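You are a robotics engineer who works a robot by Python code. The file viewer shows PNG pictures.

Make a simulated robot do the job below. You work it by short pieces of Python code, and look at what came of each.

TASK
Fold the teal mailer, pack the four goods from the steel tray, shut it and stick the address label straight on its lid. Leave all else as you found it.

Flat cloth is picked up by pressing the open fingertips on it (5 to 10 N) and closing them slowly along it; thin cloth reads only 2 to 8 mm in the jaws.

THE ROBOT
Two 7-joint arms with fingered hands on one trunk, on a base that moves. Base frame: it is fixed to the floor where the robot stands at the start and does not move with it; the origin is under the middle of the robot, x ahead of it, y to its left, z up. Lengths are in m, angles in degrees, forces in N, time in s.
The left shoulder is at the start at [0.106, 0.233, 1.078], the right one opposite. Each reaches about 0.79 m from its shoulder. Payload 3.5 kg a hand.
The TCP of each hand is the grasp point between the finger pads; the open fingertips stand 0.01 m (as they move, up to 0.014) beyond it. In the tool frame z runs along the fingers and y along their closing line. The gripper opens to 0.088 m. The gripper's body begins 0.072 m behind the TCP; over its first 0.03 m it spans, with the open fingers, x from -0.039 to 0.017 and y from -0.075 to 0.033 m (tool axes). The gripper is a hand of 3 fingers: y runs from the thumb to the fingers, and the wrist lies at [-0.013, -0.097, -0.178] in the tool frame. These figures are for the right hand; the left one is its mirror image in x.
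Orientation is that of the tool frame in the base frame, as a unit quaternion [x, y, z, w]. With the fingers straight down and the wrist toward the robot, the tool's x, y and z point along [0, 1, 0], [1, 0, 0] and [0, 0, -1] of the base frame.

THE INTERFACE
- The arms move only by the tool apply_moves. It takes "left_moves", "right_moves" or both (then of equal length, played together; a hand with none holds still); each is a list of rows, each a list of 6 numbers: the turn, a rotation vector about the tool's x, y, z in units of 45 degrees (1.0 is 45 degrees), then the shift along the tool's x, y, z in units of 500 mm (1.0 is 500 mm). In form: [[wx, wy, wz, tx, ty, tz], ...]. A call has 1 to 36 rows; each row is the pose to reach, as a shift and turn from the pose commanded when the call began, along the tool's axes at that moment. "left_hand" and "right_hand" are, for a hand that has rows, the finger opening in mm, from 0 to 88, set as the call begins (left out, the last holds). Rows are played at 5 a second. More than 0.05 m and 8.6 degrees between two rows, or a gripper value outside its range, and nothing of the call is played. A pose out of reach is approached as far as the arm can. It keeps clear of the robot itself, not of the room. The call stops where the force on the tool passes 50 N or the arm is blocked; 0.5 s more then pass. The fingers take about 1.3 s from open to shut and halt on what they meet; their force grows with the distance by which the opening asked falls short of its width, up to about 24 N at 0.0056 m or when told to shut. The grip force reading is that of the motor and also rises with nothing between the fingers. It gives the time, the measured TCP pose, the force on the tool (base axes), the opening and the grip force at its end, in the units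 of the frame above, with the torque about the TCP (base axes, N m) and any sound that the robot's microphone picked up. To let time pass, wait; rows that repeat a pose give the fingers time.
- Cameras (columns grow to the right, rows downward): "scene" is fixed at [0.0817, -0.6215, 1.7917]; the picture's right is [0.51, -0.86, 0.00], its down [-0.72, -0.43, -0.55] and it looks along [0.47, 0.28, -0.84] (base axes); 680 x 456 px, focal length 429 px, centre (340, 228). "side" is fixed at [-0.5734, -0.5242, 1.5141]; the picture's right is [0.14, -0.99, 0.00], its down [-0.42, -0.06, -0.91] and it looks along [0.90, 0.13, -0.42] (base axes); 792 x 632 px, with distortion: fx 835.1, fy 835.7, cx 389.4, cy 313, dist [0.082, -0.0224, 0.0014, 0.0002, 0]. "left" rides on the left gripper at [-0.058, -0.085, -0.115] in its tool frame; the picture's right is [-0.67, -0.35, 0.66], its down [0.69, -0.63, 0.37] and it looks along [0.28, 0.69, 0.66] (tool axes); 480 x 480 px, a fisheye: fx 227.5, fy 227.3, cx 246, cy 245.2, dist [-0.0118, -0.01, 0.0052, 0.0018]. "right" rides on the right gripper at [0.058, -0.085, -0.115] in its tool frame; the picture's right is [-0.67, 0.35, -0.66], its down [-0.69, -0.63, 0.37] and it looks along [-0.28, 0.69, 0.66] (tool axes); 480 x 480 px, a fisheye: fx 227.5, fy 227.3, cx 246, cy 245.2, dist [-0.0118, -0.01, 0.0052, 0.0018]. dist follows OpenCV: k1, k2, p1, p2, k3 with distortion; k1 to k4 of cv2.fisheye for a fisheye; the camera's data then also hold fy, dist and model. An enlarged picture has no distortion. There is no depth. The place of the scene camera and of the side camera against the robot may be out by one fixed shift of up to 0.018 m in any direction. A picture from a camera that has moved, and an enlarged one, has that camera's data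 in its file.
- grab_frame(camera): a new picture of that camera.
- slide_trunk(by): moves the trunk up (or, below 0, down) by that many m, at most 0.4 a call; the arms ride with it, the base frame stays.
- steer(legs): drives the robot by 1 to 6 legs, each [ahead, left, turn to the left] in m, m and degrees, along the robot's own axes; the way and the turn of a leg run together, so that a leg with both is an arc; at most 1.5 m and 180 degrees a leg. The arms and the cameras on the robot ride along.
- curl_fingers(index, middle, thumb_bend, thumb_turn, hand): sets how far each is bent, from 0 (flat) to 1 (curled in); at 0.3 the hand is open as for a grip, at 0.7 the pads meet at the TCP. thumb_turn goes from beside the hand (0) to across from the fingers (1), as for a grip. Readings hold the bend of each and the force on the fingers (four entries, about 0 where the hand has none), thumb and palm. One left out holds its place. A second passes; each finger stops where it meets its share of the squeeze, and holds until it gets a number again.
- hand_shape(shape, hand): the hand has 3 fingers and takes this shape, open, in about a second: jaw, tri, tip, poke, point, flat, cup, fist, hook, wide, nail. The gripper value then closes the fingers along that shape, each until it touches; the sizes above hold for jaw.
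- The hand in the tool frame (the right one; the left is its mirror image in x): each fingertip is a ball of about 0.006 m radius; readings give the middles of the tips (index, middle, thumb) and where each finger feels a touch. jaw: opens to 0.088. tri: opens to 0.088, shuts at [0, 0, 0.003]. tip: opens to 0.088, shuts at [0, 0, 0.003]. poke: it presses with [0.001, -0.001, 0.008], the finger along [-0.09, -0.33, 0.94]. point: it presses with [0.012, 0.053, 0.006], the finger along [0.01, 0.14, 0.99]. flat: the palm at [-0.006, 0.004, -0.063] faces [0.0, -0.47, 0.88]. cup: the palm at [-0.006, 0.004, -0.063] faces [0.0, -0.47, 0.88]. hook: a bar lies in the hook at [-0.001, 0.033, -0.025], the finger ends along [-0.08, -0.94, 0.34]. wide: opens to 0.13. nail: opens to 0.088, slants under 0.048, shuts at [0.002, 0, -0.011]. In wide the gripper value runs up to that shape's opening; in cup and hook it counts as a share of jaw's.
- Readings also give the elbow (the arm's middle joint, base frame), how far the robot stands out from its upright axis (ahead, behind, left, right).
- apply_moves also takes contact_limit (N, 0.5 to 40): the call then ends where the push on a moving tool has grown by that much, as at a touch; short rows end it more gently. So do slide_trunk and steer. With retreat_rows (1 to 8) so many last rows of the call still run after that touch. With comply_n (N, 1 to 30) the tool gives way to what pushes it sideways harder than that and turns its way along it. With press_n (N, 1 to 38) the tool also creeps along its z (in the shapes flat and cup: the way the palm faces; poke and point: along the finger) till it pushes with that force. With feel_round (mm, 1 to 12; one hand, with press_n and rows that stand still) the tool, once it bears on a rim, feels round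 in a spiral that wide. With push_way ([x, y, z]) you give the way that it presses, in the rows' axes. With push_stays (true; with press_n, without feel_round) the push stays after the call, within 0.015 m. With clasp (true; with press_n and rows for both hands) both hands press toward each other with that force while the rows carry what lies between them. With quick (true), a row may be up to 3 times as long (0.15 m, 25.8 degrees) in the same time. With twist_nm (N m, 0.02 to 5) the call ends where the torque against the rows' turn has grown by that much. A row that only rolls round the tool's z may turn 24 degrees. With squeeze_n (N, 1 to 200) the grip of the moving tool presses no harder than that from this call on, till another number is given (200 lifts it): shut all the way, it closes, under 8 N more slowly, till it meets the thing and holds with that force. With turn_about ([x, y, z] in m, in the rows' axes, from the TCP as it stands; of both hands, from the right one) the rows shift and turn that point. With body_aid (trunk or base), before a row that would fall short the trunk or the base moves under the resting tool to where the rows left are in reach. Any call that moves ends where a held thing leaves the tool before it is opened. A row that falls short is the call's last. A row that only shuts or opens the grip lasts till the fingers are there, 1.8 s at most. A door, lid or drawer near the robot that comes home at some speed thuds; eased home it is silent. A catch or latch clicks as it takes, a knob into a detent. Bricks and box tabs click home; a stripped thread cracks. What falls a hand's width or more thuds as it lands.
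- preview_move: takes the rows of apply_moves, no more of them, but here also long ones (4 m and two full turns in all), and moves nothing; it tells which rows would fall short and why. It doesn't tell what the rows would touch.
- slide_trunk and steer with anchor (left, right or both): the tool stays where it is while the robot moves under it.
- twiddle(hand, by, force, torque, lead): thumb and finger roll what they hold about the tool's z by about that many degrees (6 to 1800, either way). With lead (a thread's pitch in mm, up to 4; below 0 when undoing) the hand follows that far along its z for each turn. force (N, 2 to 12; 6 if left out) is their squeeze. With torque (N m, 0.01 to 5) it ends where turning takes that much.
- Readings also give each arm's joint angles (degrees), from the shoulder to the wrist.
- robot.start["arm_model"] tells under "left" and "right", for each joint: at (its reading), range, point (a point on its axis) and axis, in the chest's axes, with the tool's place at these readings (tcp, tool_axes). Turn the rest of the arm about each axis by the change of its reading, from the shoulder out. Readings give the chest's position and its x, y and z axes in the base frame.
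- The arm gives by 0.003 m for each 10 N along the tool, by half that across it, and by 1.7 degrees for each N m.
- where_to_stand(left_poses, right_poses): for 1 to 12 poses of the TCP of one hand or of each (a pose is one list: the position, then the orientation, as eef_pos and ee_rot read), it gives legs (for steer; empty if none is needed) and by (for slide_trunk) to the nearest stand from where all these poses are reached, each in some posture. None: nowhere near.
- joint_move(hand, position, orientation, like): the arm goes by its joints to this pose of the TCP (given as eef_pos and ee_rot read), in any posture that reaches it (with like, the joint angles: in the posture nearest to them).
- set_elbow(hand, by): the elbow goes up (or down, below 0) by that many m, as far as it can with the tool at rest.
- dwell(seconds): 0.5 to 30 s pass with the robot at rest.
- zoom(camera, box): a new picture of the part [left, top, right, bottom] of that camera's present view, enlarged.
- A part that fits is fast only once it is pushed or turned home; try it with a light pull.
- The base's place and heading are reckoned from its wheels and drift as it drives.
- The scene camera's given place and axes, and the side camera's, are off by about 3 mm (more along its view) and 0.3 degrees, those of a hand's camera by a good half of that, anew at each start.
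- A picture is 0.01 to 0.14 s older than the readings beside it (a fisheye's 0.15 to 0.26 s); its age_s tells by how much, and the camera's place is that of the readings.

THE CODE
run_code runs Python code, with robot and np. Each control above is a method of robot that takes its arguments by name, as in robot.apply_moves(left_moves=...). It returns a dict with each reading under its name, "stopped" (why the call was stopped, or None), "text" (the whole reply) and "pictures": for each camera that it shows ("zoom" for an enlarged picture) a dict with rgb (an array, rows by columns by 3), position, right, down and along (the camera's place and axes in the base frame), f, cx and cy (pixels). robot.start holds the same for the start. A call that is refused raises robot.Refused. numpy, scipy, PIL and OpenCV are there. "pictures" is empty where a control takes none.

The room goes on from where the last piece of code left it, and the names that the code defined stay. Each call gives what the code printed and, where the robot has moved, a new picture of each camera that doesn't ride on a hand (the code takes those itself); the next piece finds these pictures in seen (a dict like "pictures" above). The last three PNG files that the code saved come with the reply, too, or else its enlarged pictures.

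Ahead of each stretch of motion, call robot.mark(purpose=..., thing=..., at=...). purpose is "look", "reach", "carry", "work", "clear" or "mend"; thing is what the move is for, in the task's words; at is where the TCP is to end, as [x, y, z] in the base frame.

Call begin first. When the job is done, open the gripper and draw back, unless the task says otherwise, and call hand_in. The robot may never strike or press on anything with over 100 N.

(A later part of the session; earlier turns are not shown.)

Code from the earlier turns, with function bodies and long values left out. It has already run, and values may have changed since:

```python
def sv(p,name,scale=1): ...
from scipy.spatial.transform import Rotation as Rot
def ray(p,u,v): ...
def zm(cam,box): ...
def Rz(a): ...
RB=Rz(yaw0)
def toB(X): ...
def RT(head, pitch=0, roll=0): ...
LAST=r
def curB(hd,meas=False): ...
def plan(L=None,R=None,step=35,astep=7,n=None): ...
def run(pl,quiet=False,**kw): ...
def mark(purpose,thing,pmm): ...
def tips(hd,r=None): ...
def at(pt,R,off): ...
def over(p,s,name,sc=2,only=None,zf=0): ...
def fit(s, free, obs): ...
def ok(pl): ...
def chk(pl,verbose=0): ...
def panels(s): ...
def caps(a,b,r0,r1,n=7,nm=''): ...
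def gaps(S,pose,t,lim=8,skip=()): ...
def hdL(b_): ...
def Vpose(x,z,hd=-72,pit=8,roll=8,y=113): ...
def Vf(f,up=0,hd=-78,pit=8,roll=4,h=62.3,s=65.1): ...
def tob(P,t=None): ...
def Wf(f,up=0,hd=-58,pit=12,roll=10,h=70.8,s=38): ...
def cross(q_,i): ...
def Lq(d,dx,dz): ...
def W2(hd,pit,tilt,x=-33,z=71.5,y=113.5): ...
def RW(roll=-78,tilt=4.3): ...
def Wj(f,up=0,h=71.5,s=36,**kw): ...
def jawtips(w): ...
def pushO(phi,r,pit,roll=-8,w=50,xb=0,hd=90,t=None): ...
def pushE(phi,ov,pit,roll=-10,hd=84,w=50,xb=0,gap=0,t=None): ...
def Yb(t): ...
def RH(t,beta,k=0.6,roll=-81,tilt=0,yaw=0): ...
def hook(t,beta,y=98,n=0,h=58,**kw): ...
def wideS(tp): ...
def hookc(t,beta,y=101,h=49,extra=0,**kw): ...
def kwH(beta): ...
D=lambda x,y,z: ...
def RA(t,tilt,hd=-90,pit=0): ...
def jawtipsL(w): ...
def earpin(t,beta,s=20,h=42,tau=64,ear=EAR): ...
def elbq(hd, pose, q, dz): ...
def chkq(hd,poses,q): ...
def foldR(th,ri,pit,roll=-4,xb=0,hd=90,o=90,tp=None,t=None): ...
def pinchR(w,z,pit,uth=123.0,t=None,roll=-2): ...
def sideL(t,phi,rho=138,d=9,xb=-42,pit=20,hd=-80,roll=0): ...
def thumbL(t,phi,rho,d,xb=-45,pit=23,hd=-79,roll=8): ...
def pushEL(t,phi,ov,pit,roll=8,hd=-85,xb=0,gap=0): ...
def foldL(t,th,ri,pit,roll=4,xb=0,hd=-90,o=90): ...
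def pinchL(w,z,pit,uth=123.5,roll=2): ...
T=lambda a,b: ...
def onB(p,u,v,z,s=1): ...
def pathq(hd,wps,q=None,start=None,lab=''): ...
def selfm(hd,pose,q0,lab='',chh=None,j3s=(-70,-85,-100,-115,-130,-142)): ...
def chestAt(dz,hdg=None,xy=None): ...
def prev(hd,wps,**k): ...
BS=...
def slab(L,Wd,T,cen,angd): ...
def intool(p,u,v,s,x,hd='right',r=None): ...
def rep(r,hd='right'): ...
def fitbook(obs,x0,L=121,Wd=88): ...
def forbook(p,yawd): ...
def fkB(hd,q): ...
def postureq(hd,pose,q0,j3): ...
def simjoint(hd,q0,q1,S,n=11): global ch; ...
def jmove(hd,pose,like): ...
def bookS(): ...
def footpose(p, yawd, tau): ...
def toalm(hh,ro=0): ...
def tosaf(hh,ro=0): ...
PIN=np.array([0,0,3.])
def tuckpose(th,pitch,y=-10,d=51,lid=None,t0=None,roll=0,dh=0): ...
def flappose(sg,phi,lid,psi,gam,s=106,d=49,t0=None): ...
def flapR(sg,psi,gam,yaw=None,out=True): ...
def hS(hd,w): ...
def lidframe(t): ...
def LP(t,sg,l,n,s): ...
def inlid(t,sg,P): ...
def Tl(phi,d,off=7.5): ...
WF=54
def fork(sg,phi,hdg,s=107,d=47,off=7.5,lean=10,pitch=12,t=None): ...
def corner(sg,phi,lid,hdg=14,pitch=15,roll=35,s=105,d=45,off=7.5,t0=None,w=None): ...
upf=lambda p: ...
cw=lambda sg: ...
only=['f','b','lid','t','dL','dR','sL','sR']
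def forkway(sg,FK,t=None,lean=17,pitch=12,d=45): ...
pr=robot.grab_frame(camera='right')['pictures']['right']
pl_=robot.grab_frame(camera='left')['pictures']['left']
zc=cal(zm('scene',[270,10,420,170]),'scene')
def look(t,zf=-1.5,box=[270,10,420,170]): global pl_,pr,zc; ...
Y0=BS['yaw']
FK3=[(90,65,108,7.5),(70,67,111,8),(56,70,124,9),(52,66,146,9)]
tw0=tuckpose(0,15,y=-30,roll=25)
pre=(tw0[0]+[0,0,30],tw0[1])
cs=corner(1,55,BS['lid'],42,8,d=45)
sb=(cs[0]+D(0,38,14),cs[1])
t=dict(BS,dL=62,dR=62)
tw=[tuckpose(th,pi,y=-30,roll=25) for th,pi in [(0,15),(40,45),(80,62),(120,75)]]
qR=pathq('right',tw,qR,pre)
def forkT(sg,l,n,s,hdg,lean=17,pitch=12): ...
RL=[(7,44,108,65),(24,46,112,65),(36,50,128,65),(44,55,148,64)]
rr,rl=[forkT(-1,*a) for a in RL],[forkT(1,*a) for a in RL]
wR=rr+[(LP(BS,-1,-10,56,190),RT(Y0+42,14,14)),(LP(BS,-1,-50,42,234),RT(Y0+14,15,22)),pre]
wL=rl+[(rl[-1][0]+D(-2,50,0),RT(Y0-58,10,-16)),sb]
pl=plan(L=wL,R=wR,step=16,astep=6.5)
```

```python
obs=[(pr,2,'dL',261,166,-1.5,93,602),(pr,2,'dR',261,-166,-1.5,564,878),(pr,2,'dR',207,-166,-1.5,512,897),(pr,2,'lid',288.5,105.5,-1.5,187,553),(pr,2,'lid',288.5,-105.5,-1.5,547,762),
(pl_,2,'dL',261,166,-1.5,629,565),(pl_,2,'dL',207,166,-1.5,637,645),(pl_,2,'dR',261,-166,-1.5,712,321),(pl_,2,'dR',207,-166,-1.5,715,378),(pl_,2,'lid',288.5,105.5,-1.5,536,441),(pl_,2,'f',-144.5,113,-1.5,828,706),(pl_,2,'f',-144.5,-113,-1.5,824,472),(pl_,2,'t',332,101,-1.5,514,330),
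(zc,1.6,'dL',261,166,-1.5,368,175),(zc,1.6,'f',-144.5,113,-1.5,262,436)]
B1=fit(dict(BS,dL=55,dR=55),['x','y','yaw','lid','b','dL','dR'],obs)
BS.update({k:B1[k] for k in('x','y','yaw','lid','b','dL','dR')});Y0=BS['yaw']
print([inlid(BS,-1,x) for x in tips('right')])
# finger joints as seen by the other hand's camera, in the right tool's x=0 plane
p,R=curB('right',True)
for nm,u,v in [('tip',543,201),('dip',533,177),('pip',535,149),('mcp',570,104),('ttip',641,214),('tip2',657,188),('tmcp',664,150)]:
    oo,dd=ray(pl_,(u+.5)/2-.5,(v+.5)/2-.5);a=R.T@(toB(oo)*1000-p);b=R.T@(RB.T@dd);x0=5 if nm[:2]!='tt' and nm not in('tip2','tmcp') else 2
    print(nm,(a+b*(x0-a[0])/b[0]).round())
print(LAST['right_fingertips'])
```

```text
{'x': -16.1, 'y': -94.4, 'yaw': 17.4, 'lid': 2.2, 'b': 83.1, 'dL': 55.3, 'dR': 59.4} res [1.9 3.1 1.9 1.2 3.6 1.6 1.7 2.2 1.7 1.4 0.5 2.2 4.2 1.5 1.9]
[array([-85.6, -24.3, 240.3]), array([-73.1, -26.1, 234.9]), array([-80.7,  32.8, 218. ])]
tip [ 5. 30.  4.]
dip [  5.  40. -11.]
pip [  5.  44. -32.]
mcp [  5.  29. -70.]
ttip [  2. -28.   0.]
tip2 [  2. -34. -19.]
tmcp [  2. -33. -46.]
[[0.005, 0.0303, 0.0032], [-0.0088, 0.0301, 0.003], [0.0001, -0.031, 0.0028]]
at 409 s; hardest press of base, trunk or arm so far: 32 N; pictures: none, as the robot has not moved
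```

```python
def hS(hd,w):
    m=np.array([-1,1,1.]) if hd=='left' else np.ones(3)
    tp=jawtips(w)*m;S=[];I=lambda a:np.interp(w,[0,48,88],a)
    for i,nm in enumerate(('index','middle')):
        d=tp[i]+[0,I([14,10,6]),I([-12,-15,-17])];e=tp[i]+[0,I([27,14,3]),I([-31,-36,-38])];K=np.array([tp[i][0]*1.3,29,-70.])
        S+=[(tp[i],6,nm+'T')]+caps(tp[i],d,6,7.5,4,nm)[1:]+caps(d,e,7.5,8,4,nm)+caps(e,K,8,9,6,nm)
    d=tp[2]+[0,-I([11,4,-1]),I([-19,-21,-21])];e=np.array([3,-I([24,33,41]),-46.])*m;tb=np.array([8,-32,-78.])*m
    S+=[(tp[2],6,'thumbT')]+caps(tp[2],d,6,8,4,'thumb')[1:]+caps(d,e,8,10,6,'thumb')+caps(e,tb,11,14,4,'thumb')
    S+=caps(np.array([-3,15,-76.])*m,np.array([-6,-40,-108.])*m,17,21,4,'palm')
    S+=[(np.array([-10,-62,-130.])*m,42,'flange'),(np.array([62,-92,-122.])*m,21,'cam'),(np.array([-13,-97,-178.])*m,48,'wrist')]
    return S
YT=-25
tw0=tuckpose(0,15,y=YT,roll=22)
pl=plan(R=[tw0],step=11)
chk(pl);assert ok(pl)
mark('reach','tuck flap of the mailer',tw0[0])
r=run(pl,right_hand=26)
print([inlid(BS,-1,x) for x in tips('right')])
pl_=robot.grab_frame(camera='left')['pictures']['left'];sv(zm('left',[230,50,370,190]),'b.png',1.5)
pr=robot.grab_frame(camera='right')['pictures']['right'];over(pr,BS,'a.png',2,only=only,zf=-1.5)
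```

```text
right n 3 err 0.0 margin 43 (4, 2) maxstep 1 end q [110.  43. -80. 101.  74. -76. 124.] elb [   3. -491.  411.] {}
t 410.0 stopped: None
  right B mm [ 83.9 -90.8 270.5] F [ 0.7 -0.6  0. ] w 28.3 g 1.5 elb [   2. -494.  417.] q [112.  43. -81. 102.  75. -76. 125.]
   right joints allow a turn about the tool's z of: [80.0, -50.0] | hardest press of base, trunk or arm so far: 32 N | stops so far: 1
[array([-85.1, -15.7, 207.6]), array([-71.9, -19.2, 202.9]), array([-80.5,  20.8, 191.3])]
at 410 s; hardest press of base, trunk or arm so far: 32 N; pictures: scene, side, b.png, a.png
```

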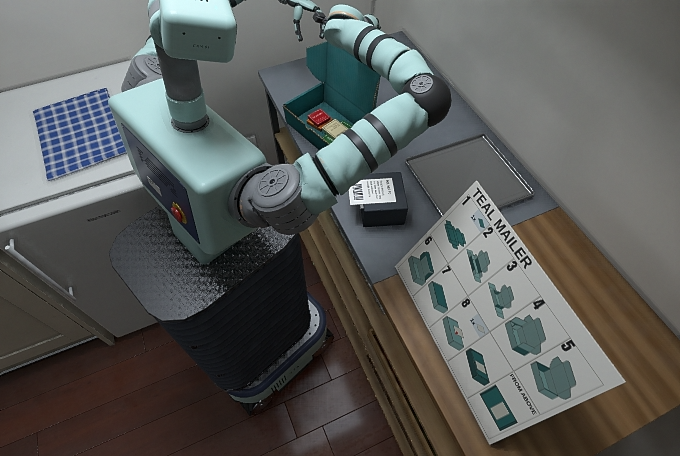

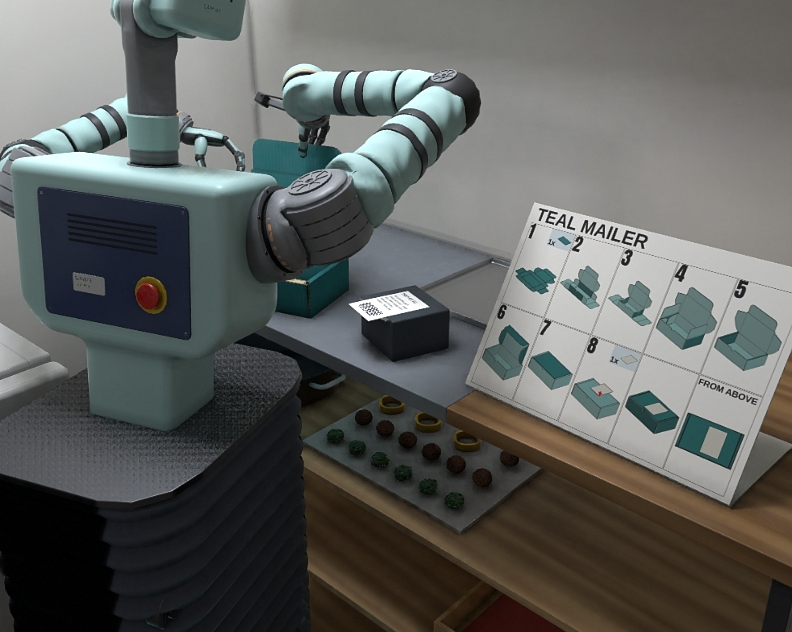

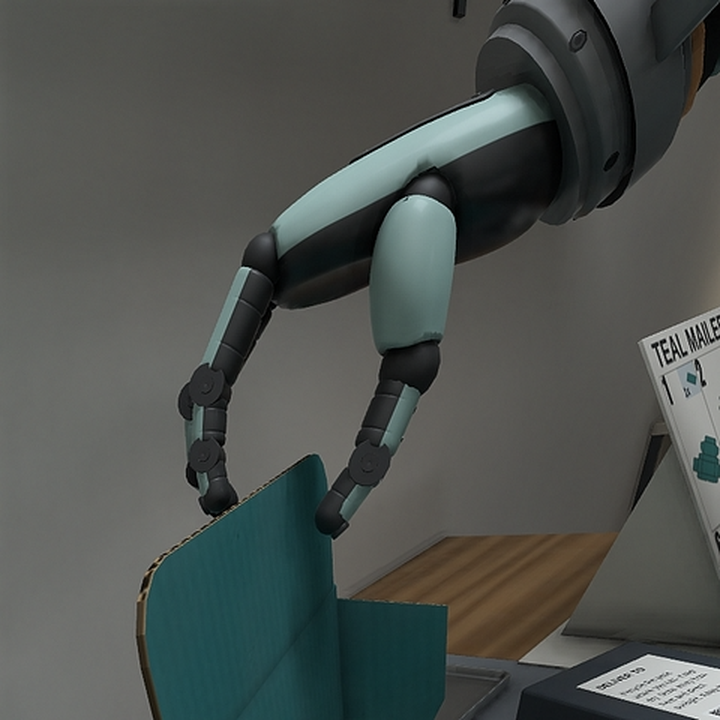

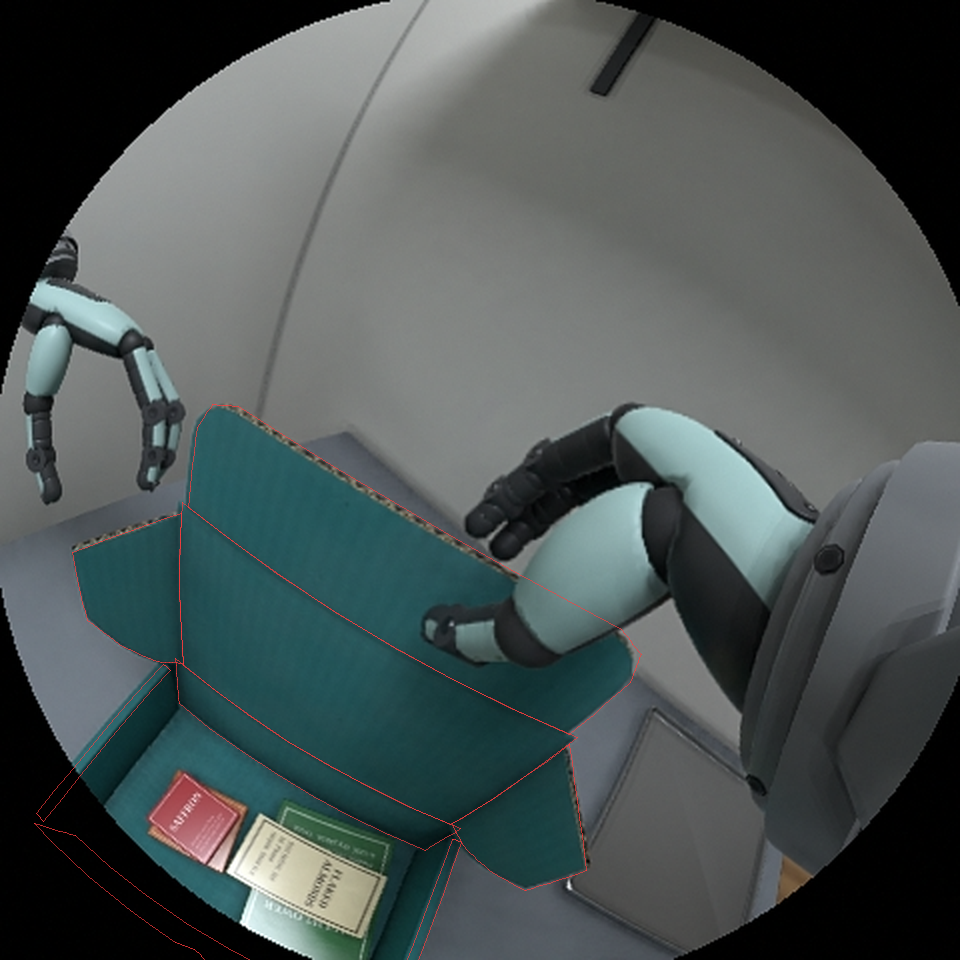

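```python
DT=47
tw0=tuckpose(0,15,y=YT,d=DT,roll=22)
r=run({'right':[tw0]*5},right_hand=0,squeeze_n=12);rep(r)
print([inlid(BS,-1,x) for x in tips('right')])
sv(zm('left',[230,50,370,190]),'b.png',1.5)
TW=[(10,24),(20,32),(30,39),(45,48),(60,55),(75,62),(90,68),(100,72),(112,76)]
tw=[tuckpose(th,pi,y=YT,d=DT+1.5,roll=22,lid=BS['lid']-min(th,30)/30*2) for th,pi in TW]
pl=plan(R=tw,step=8,astep=6);chk(pl)
for (th,pi),ps in zip(TW,tw): print(th,tob(ps[0]).round(),gaps(hS('right',3),ps,dict(BS,t=th,lid=BS['lid']-min(th,30)/30*2),5))
```

```text
t 411.5 stopped: None
  right B mm [ 83.5 -89.  264.9] F [0.3 0.6 0.1] w 0.2 g 12.2 elb [   4. -496.  414.] q [112.  43. -81. 102.  74. -76. 126.]
   right joints allow a turn about the tool's z of: [80.0, -50.0] | hardest press of base, trunk or arm so far: 32 N | stops so far: 1
t 411.5 None tips [[5.4, 4.8, 2.6], [-8.4, 4.0, 2.2], [1.2, -7.6, 2.6]] touch [[5.6, 0.8, 2.4], [-9.0, -1.0, 2.0], [0.7, -3.5, 4.1]] [2.8, 1.2, 0.0, 0.0, 4.0, 0.1] F [0.3 0.6 0.1]
[array([-86.9,  -3. , 197.2]), array([-73.9,  -4. , 192.4]), array([-82.9,   8.1, 191.5])]
right n 13 err 0.0 margin 9 (7, 12) maxstep 8 end q [  91.   30. -102.  112.    5. -122.  163.] elb [  12. -458.  280.] {'disp': 114}
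10 [ 91. -26. 266.] {'t:indexT': -1, 't:index': 2, 't:middleT': 1, 't:middle': 4, 't:thumbT': 0, 't:thumb': 4}
20 [ 84. -26. 264.] {'t:indexT': -1, 't:index': 2, 't:middleT': 1, 't:middle': 4, 't:thumbT': 0, 't:thumb': 4}
30 [ 78. -26. 261.] {'t:indexT': -1, 't:index': 2, 't:middleT': 1, 't:middle': 4, 't:thumbT': 0, 't:thumb': 4}
45 [ 67. -26. 254.] {'t:indexT': -1, 't:index': 3, 't:middleT': 1, 't:middle': 4, 't:thumbT': 0, 't:thumb': 4}
60 [ 58. -26. 245.] {'t:indexT': 0, 't:index': 4, 't:middleT': 0, 't:middle': 4, 't:thumbT': 0, 't:thumb': 3}
75 [ 52. -26. 234.] {'t:indexT': 0, 't:index': 4, 't:middleT': 0, 't:middle': 4, 't:thumbT': 0, 't:thumb': 2}
90 [ 49. -26. 221.] {'t:indexT': 0, 't:index': 5, 't:middleT': -1, 't:middle': 4, 't:thumbT': 0, 't:thumb': 1}
100 [ 48. -26. 213.] {'t:indexT': 0, 't:index': 5, 't:middleT': -2, 't:middle': 3, 't:thumbT': -1, 't:thumb': 0}
112 [ 50. -26. 202.] {'t:indexT': -1, 't:index': 5, 't:middleT': -3, 't:middle': 3, 't:thumbT': -1, 't:thumb': -1}
at 411 s; hardest press of base, trunk or arm so far: 32 N; pictures: scene, side, b.png
```

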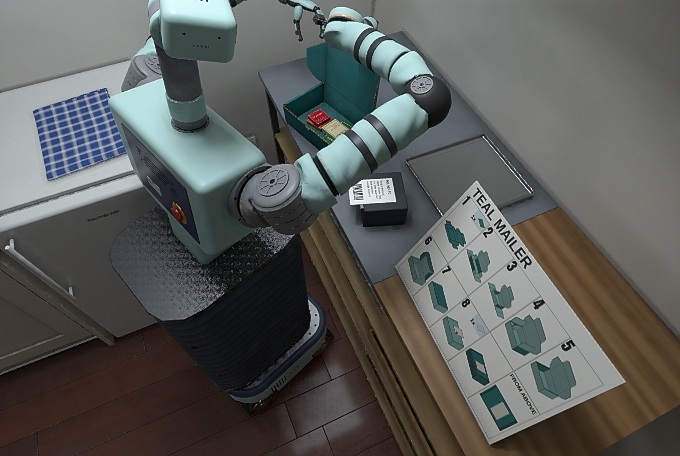

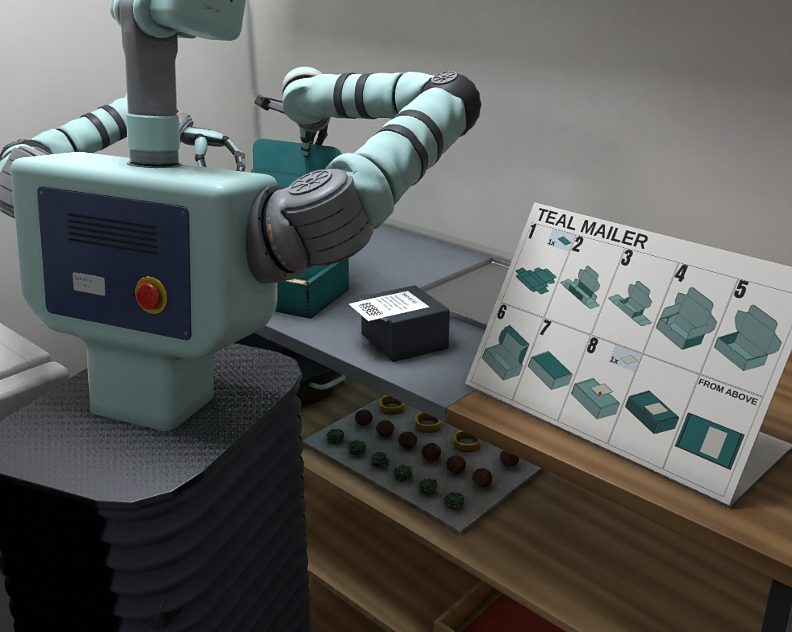

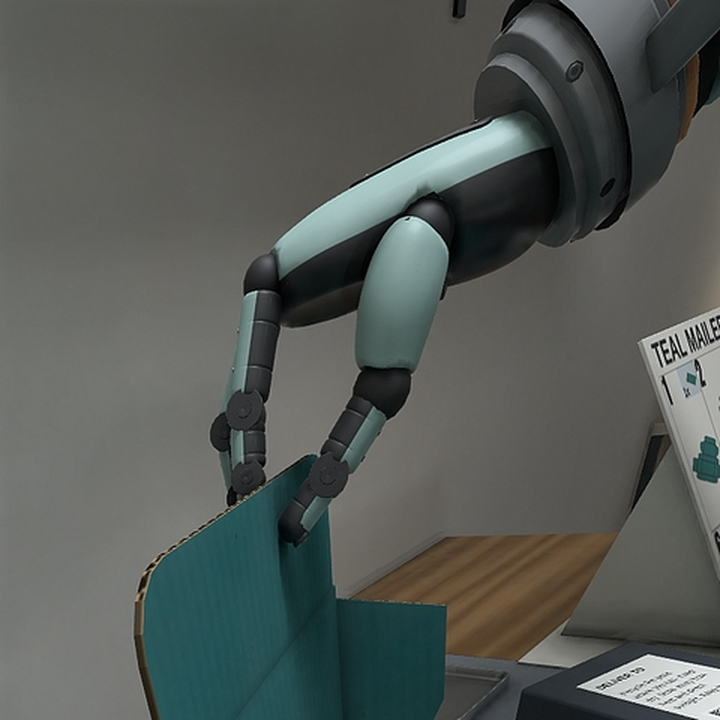

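```python
mark('work','tuck flap of the mailer',tw[-1][0])
pl=plan(R=tw[:4],step=7,astep=5.5);pl['right']=[curB('right')]+pl['right']
assert ok(pl)
r=run(pl,squeeze_n=16,contact_limit=12);rep(r)
look(dict(BS,t=45,lid=BS['lid']-2))
```

```text
t 414.0 stopped: stopped in row 8 (right hand): the force on the tool changed by as much as was asked; the commanded pose now lies on the row's line, as far along as the tool got
  right B mm [ 53.8 -99.7 261. ] F [-1.   1.8  4.8] w 0.3 g 15.9 elb [  13. -490.  366.] q [ 102.   40.  -86.  120.   37. -101.  150.]
   right joints allow a turn about the tool's z of: [70.0, -310.0] | hardest press of base, trunk or arm so far: 32 N | stops so far: 1 | stopped in row 8 (right hand): the force on the tool changed by as much as was asked; the commanded pose now lies on the row's line, as far along as the tool got
t 414.0 stopped in row 8 (right hand): the force on the tool changed by as much as was asked; the commanded pose now lies on the row's line, as far along as the tool got tips [[1.3, 7.3, 2.7], [-9.5, 3.6, 2.7], [0.6, -4.6, 0.9]] touch [[1.9, 10.9, -9.2], [-8.7, 1.3, 1.7], [-0.7, -2.2, 3.9]] [13.8, 5.7, 0.0, 0.1, 17.0, 0.1] F [-1.   1.8  4.8]
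at 414 s; hardest press of base, trunk or arm so far: 32 N; pictures: scene, side, a.png, b.png, c.png
```

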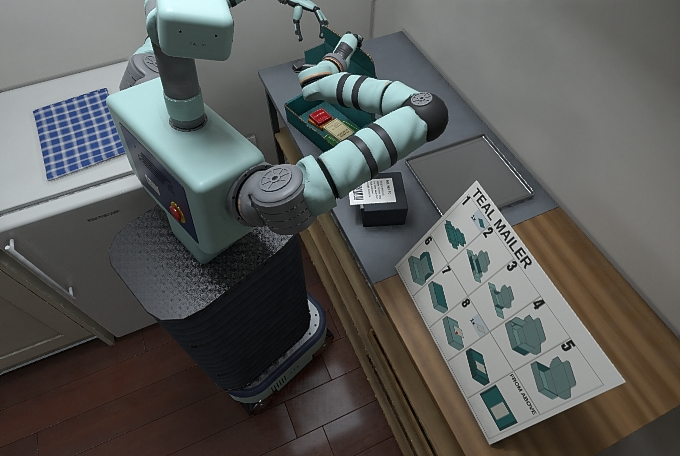

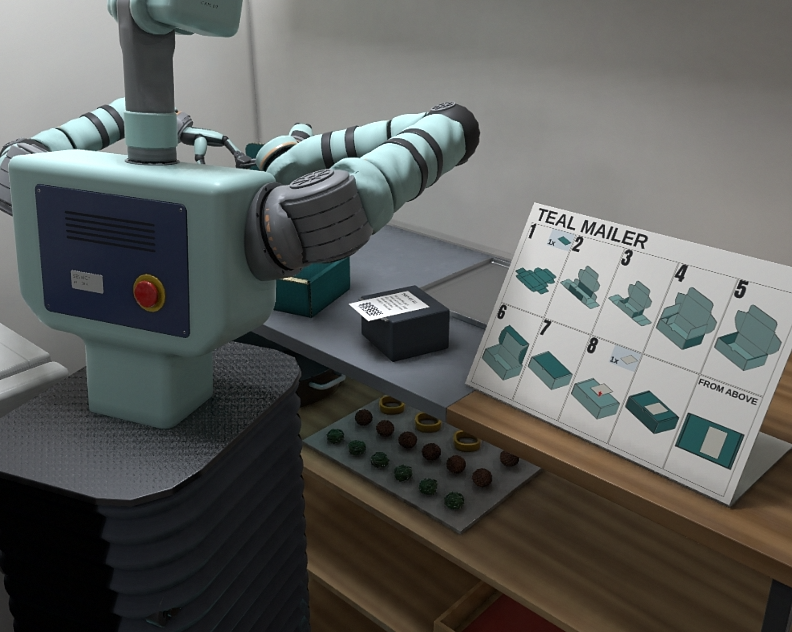

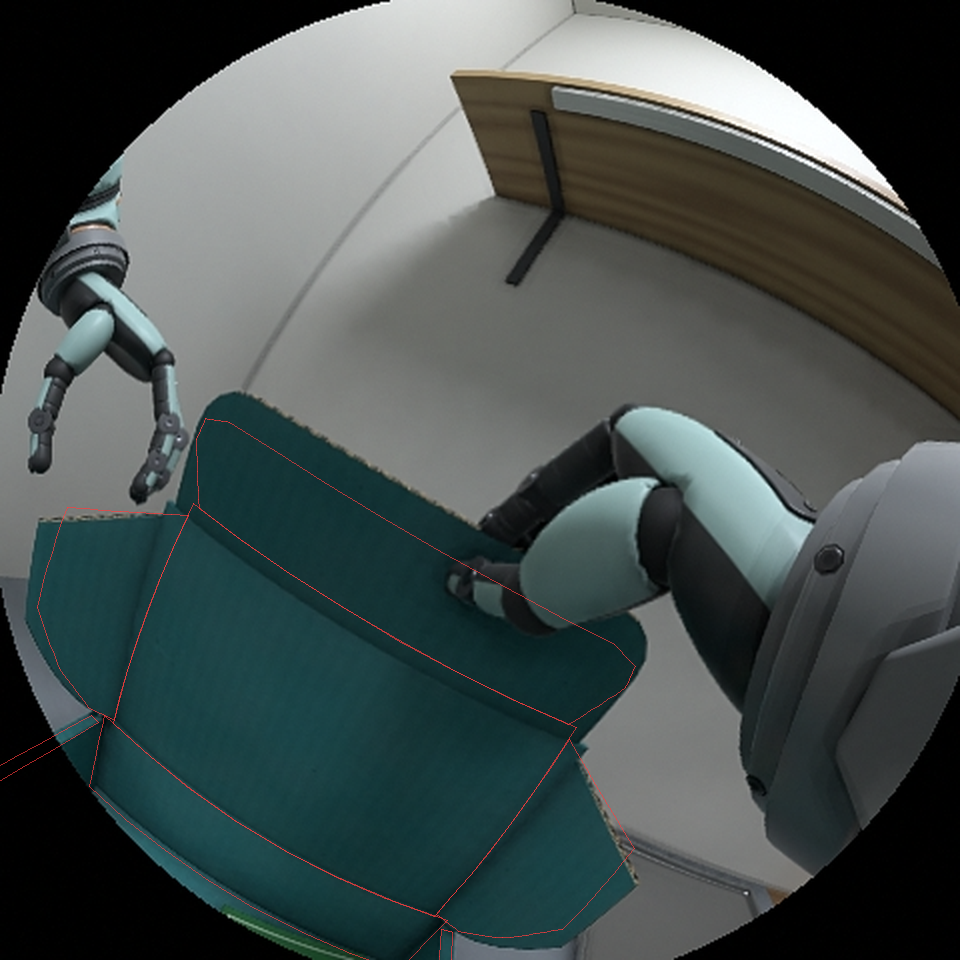

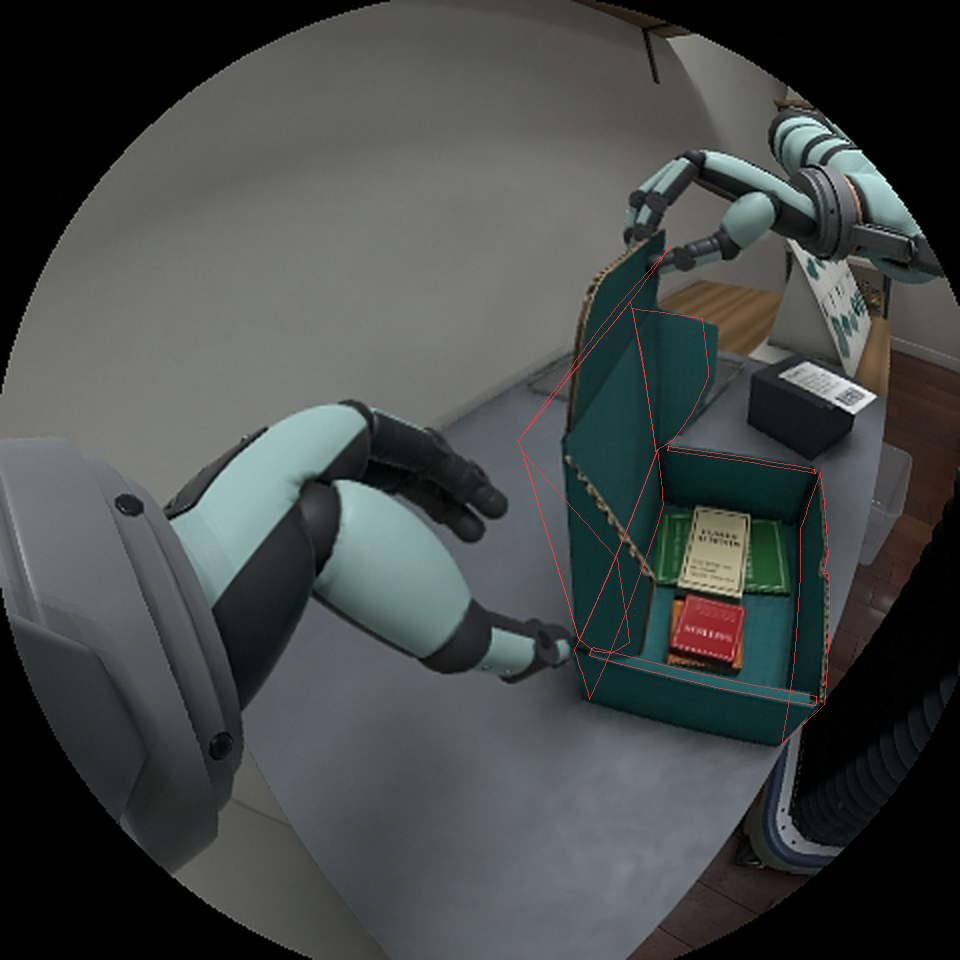

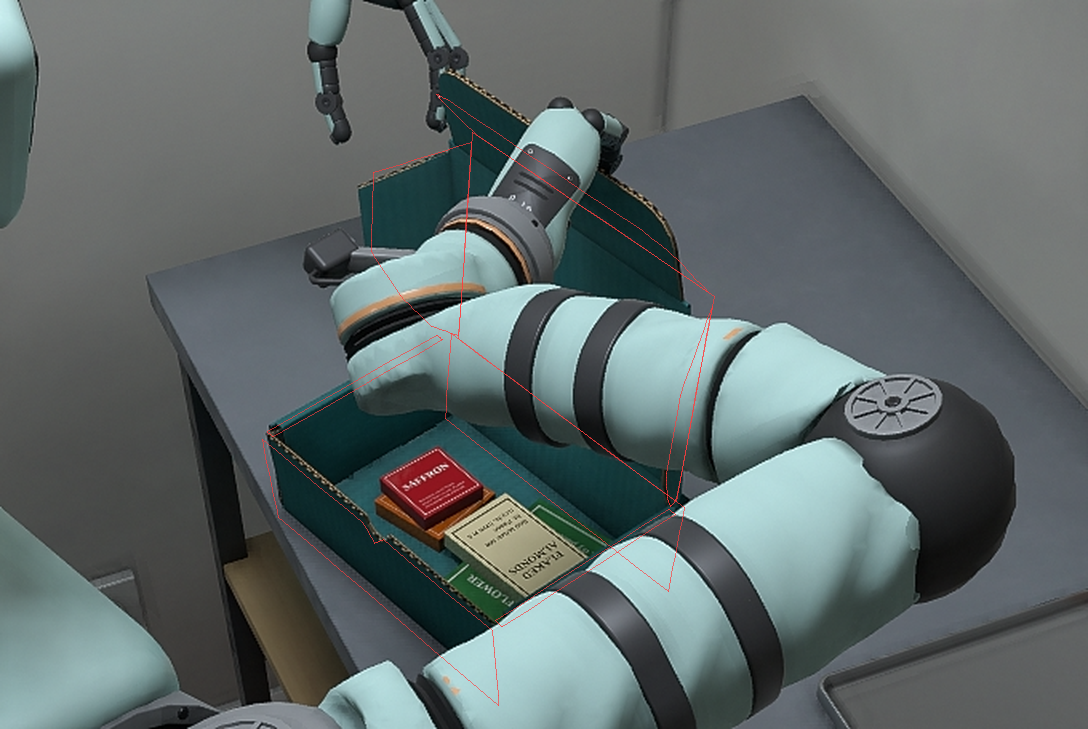

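```python
obs=[(pr,2,'dL',261,166,-1.5,40,521),(pr,2,'dR',261,-166,-1.5,634,880),(pr,2,'lid',288.5,105.5,-1.5,176,506),(pr,2,'lid',288.5,-105.5,-1.5,586,746),
(pl_,2,'dL',261,166,-1.5,653,579),(pl_,2,'dL',207,166,-1.5,643,653),(pl_,2,'dR',261,-166,-1.5,718,326),(pl_,2,'lid',288.5,105.5,-1.5,564,441),(pl_,2,'f',-144.5,113,-1.5,824,698),(pl_,2,'f',-144.5,-113,-1.5,820,470),(pl_,2,'t',332,101,-1.5,583,322),(pl_,2,'base',-74.5,117,-3,779,746),(pl_,2,'base',75,117,-3,584,697),
(zc,1.6,'dL',261,166,-1.5,359,187),(zc,1.6,'f',-144.5,113,-1.5,270,428),(zc,1.6,'t',352,81,-1.5,452,73)]
B1=fit(dict(BS,t=12),['x','y','yaw','lid','b','t','pitch'],obs)
over(pl_,B1,'b.png',2,only=only,zf=-1.5);over(zc,B1,'c.png',1.6,only=only,zf=-1.5)
p,R=curB('right',True);T=panels(B1)['t'][0];print('pinch in tuck coords',(np.linalg.inv(T)@np.append(p+R@PIN,1)).round(1),[(np.linalg.inv(T)@np.append(x,1)).round(1)[:3] for x in tips('right')])
print('pitch now',np.degrees(np.arcsin(R[2,1])))
```

```text
{'x': -12.7, 'y': -95.0, 'yaw': 17.3, 'lid': 6.8, 'b': 84.3, 't': 14.1, 'pitch': 0.1} res [1.4 1.9 0.9 1.3 2.  1.5 1.1 2.1 3.  2.7 7.2 2.3 3.3 2.9 6.4 2.8]
pinch in tuck coords [334.3 -23.1   0.9   1. ] [array([338.9, -22. ,  -4.9]), array([333.4, -32. ,  -4. ]), array([333.7, -23.3,   5.9])]
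pitch now 47.36194961855495
at 414 s; hardest press of base, trunk or arm so far: 32 N; pictures: b.png, c.png
```

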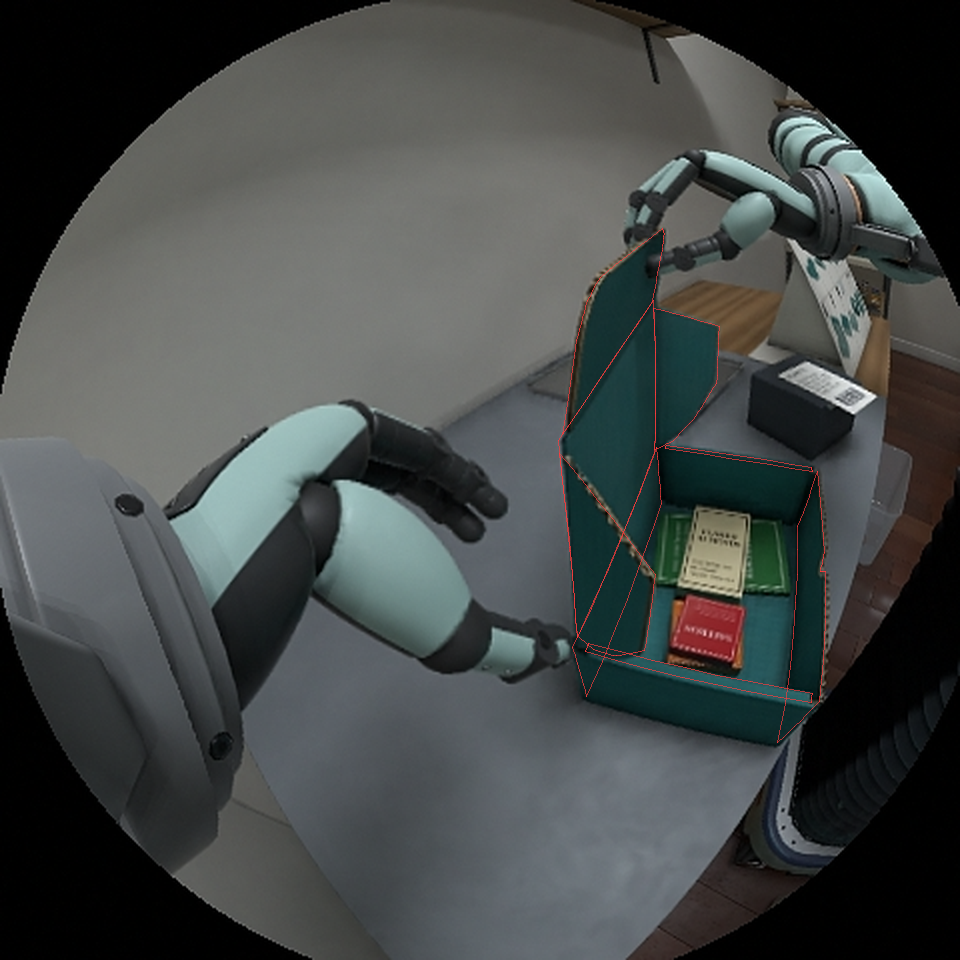

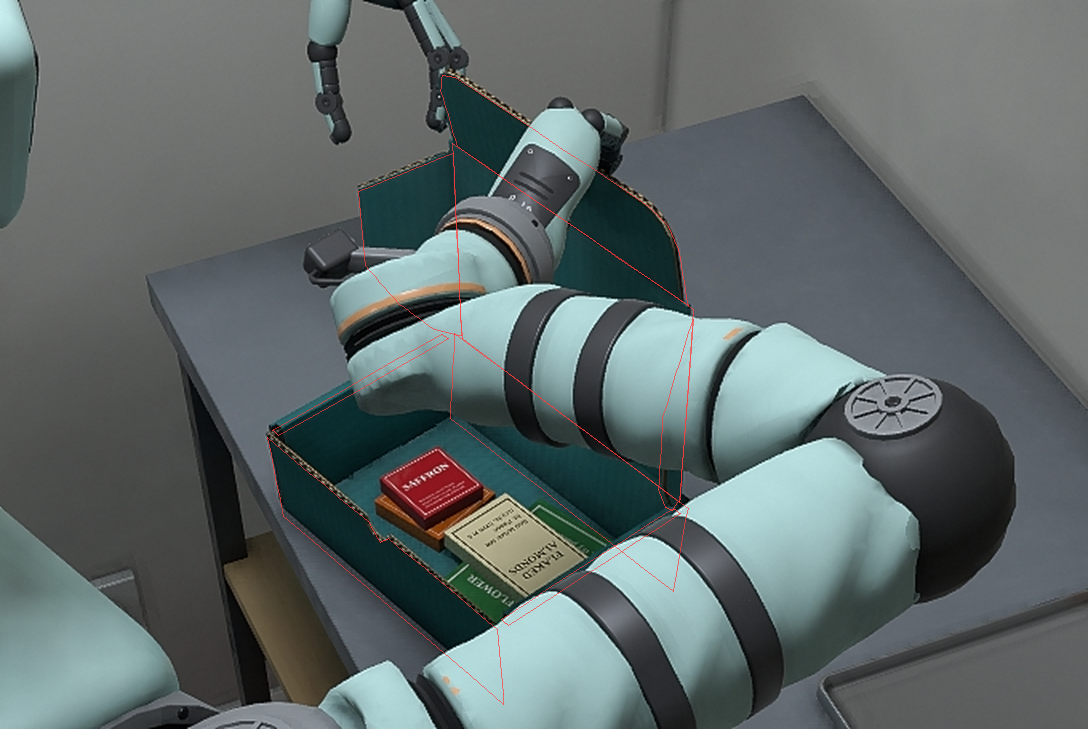

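```python
BS.update({k:B1[k] for k in('x','y','yaw','lid','b')});BS['pitch']=0;Y0=BS['yaw'];YT=-23
TW=[(22,47.5,6.3),(32,48,5.3),(45,51,4),(60,56,3)]
tw=[tuckpose(th,pi,y=YT,d=46,roll=22,lid=l) for th,pi,l in TW]
print(tob(curB('right')[0]).round(1),[tob(p[0]).round(1) for p in tw])
pl=plan(R=tw,step=3.5,astep=4);chk(pl);assert ok(pl)
r=run(pl,contact_limit=11);rep(r)
look(dict(BS,t=60,lid=3))
```

```text
[ 62.1 -24.2 261. ] [array([ 59.5, -24.1, 260. ]), array([ 55.7, -24.1, 256.7]), array([ 51.4, -24.1, 250.8]), array([ 46.7, -24.1, 241.9])]
right n 8 err 0.0 margin 17 (7, 7) maxstep 2 end q [  98.   36.  -90.  121.   27. -111.  155.] elb [  13. -476.  337.] {}
t 415.7 stopped: stopped in row 6 (right hand): the force on the tool changed by as much as was asked; the commanded pose now lies on the row's line, as far along as the tool got
  right B mm [  44.  -103.8  258.3] F [ 0.2 -0.6  2.3] w 0.5 g 16.1 elb [  16. -485.  343.] q [  98.   38.  -84.  122.   34. -107.  150.]
   right joints allow a turn about the tool's z of: [70.0, -290.0] | hardest press of base, trunk or arm so far: 32 N | stops so far: 1 | stopped in row 6 (right hand): the force on the tool changed by as much as was asked; the commanded pose now lies on the row's line, as far along as the tool got
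t 415.7 stopped in row 6 (right hand): the force on the tool changed by as much as was asked; the commanded pose now lies on the row's line, as far along as the tool got tips [[4.9, 5.9, 3.2], [-8.1, 4.0, 2.0], [0.6, -4.6, 0.9]] touch [[6.1, 3.2, 0.7], [-8.9, 0.8, 2.3], [0.0, -2.0, 3.4]] [16.2, 4.4, 0.0, 0.0, 19.9, 0.0] F [ 0.2 -0.6  2.3]
at 416 s; hardest press of base, trunk or arm so far: 32 N; pictures: scene, side, a.png, b.png, c.png
```

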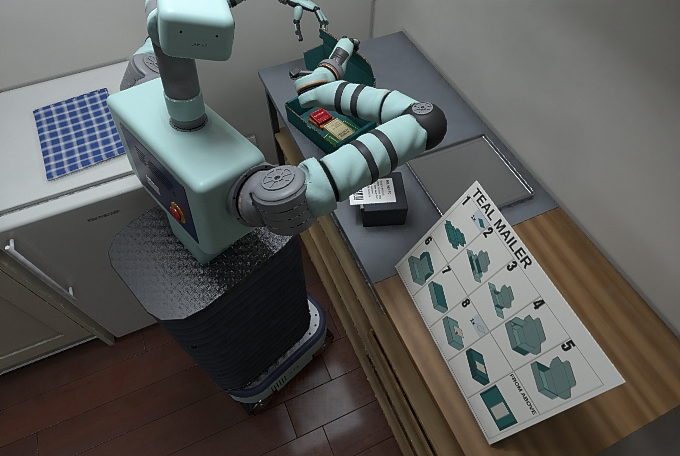

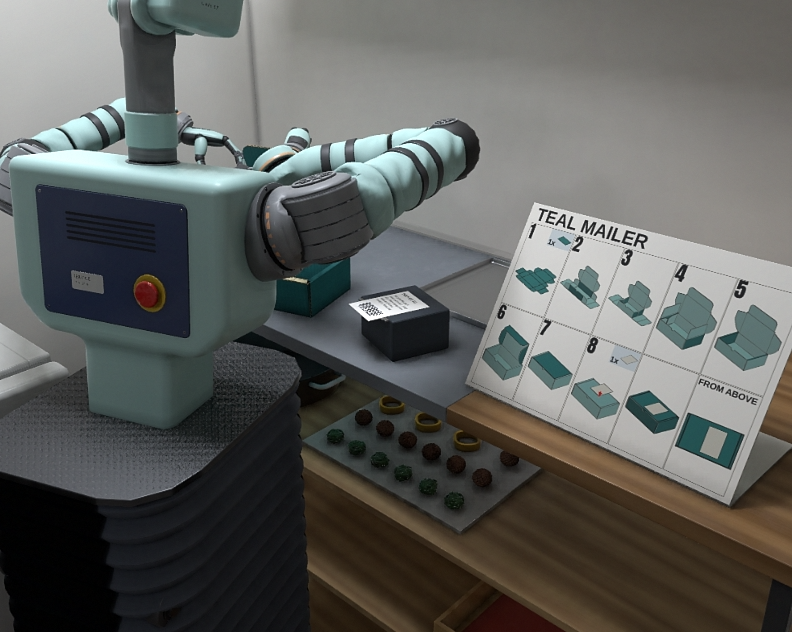

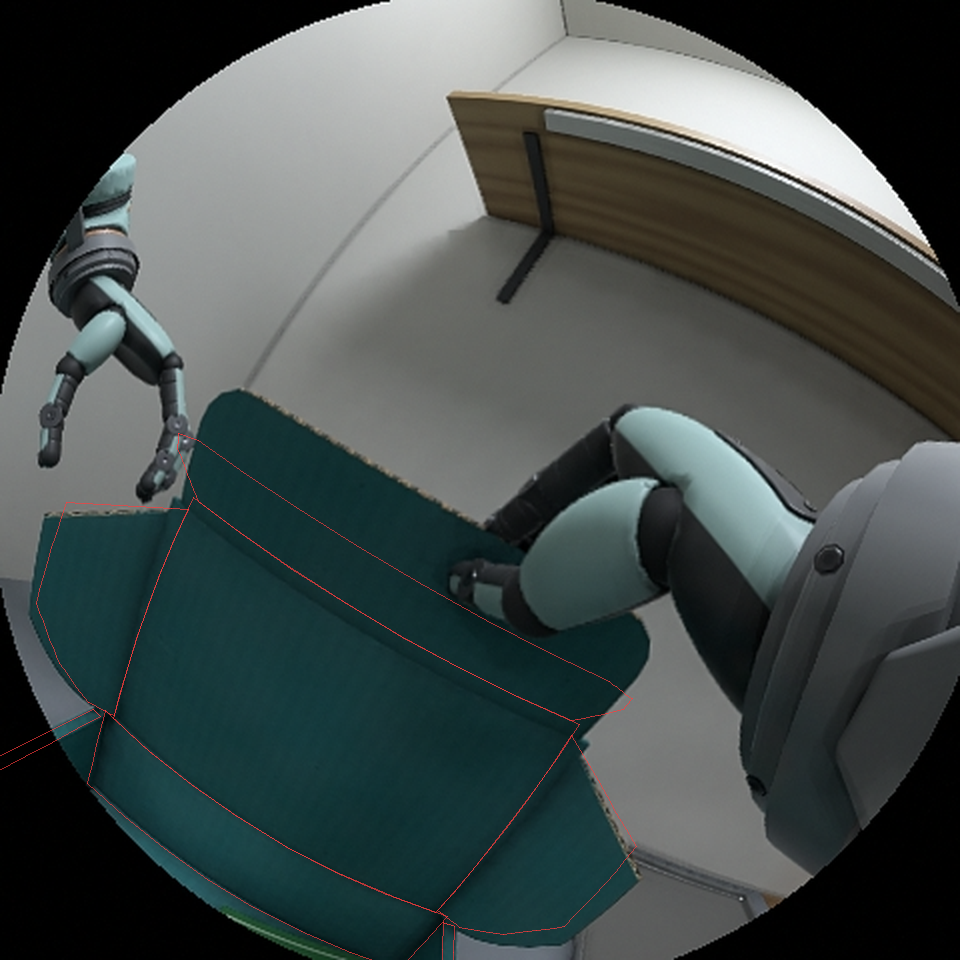

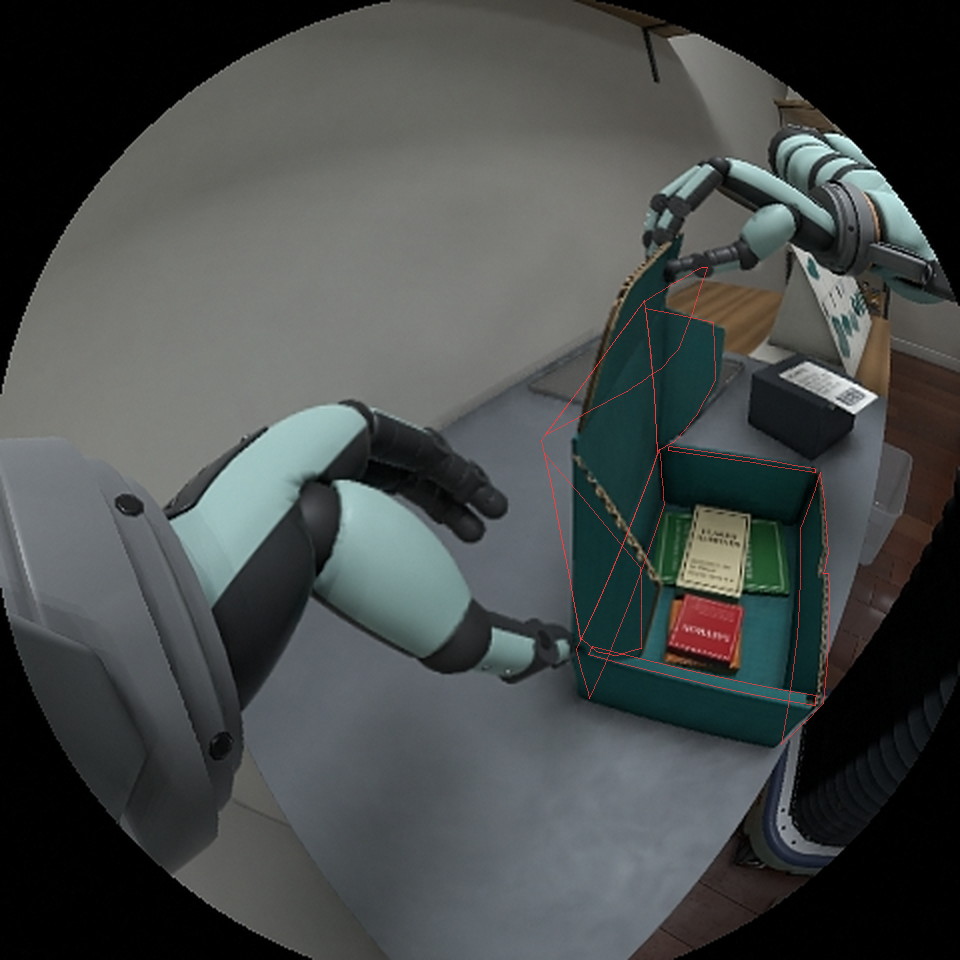

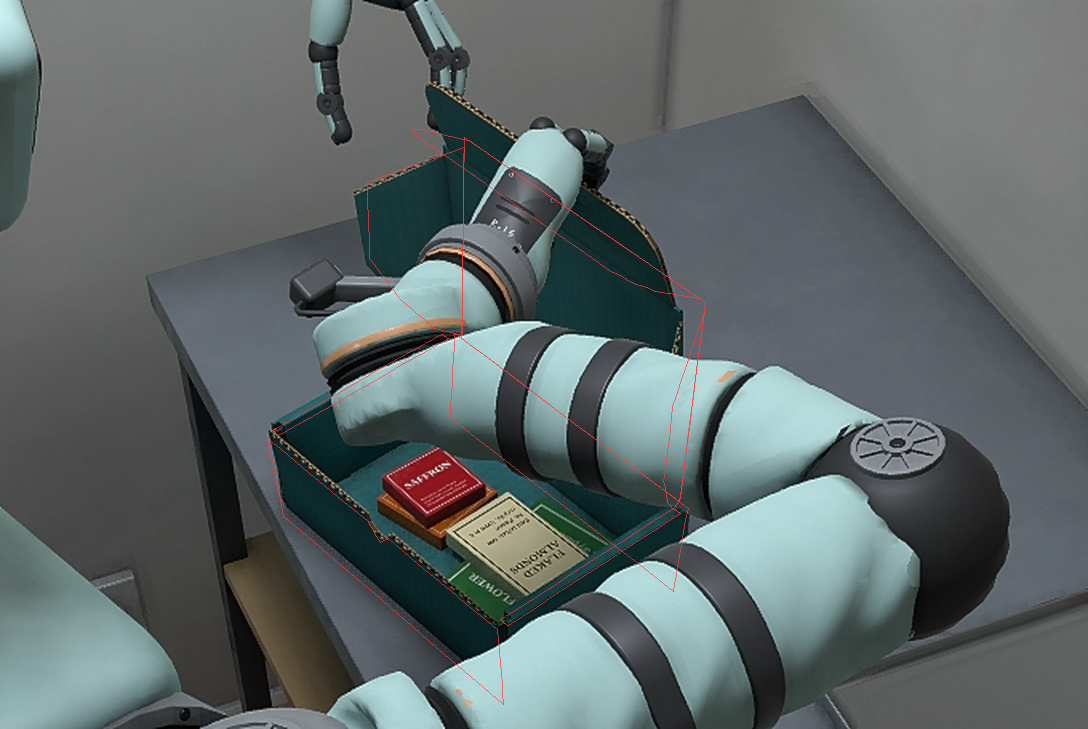

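```python
print({k:v for k,v in LAST.items() if 'torque' in k}, 'box axes',Rz(np.radians(-Y0))@RB.T@np.array(LAST['right_torque']))
obs=[(pr,2,'dL',261,166,-1.5,46,517),(pr,2,'dR',261,-166,-1.5,636,876),(pr,2,'lid',288.5,105.5,-1.5,173,498),(pr,2,'lid',288.5,-105.5,-1.5,588,742),
(pl_,2,'dL',261,166,-1.5,659,583),(pl_,2,'dL',207,166,-1.5,644,655),(pl_,2,'dR',261,-166,-1.5,725,328),(pl_,2,'lid',288.5,105.5,-1.5,574,438),(pl_,2,'f',-144.5,113,-1.5,822,698),(pl_,2,'f',-144.5,-113,-1.5,820,470),(pl_,2,'t',332,101,-1.5,606,338),(pl_,2,'base',-74.5,117,-3,777,746),(pl_,2,'base',75,117,-3,581,696),
(zc,1.6,'dL',261,166,-1.5,356,193),(zc,1.6,'f',-144.5,113,-1.5,272,428),(zc,1.6,'f',-144.5,-113,-1.5,503,622),(zc,1.6,'t',352,81,-1.5,440,86)]
B1=fit(dict(BS,t=20),['x','y','yaw','lid','b','t'],obs)
over(pl_,B1,'b.png',2,only=only,zf=-1.5);over(pr,B1,'a.png',2,only=only,zf=-1.5)
p,R=curB('right',True);T=panels(B1)['t'][0];print('pinch in tuck coords',(np.linalg.inv(T)@np.append(p+R@PIN,1)).round(1),[(np.linalg.inv(T)@np.append(x,1)).round(1)[:3] for x in tips('right')])
print('pitch now',np.degrees(np.arcsin(R[2,1])))
sv(zm('left',[280,60,400,180]),'c.png',1.5)
```

```text
Traceback (most recent call last):
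  File "code297", line 1, in <module>
    print({k:v for k,v in LAST.items() if 'torque' in k}, 'box axes',Rz(np.radians(-Y0))@RB.T@np.array(LAST['right_torque']))
                                                                                                       ~~~~^^^^^^^^^^^^^^^^
KeyError: 'right_torque'
at 416 s; hardest press of base, trunk or arm so far: 32 N; pictures: none, as the robot has not moved
```

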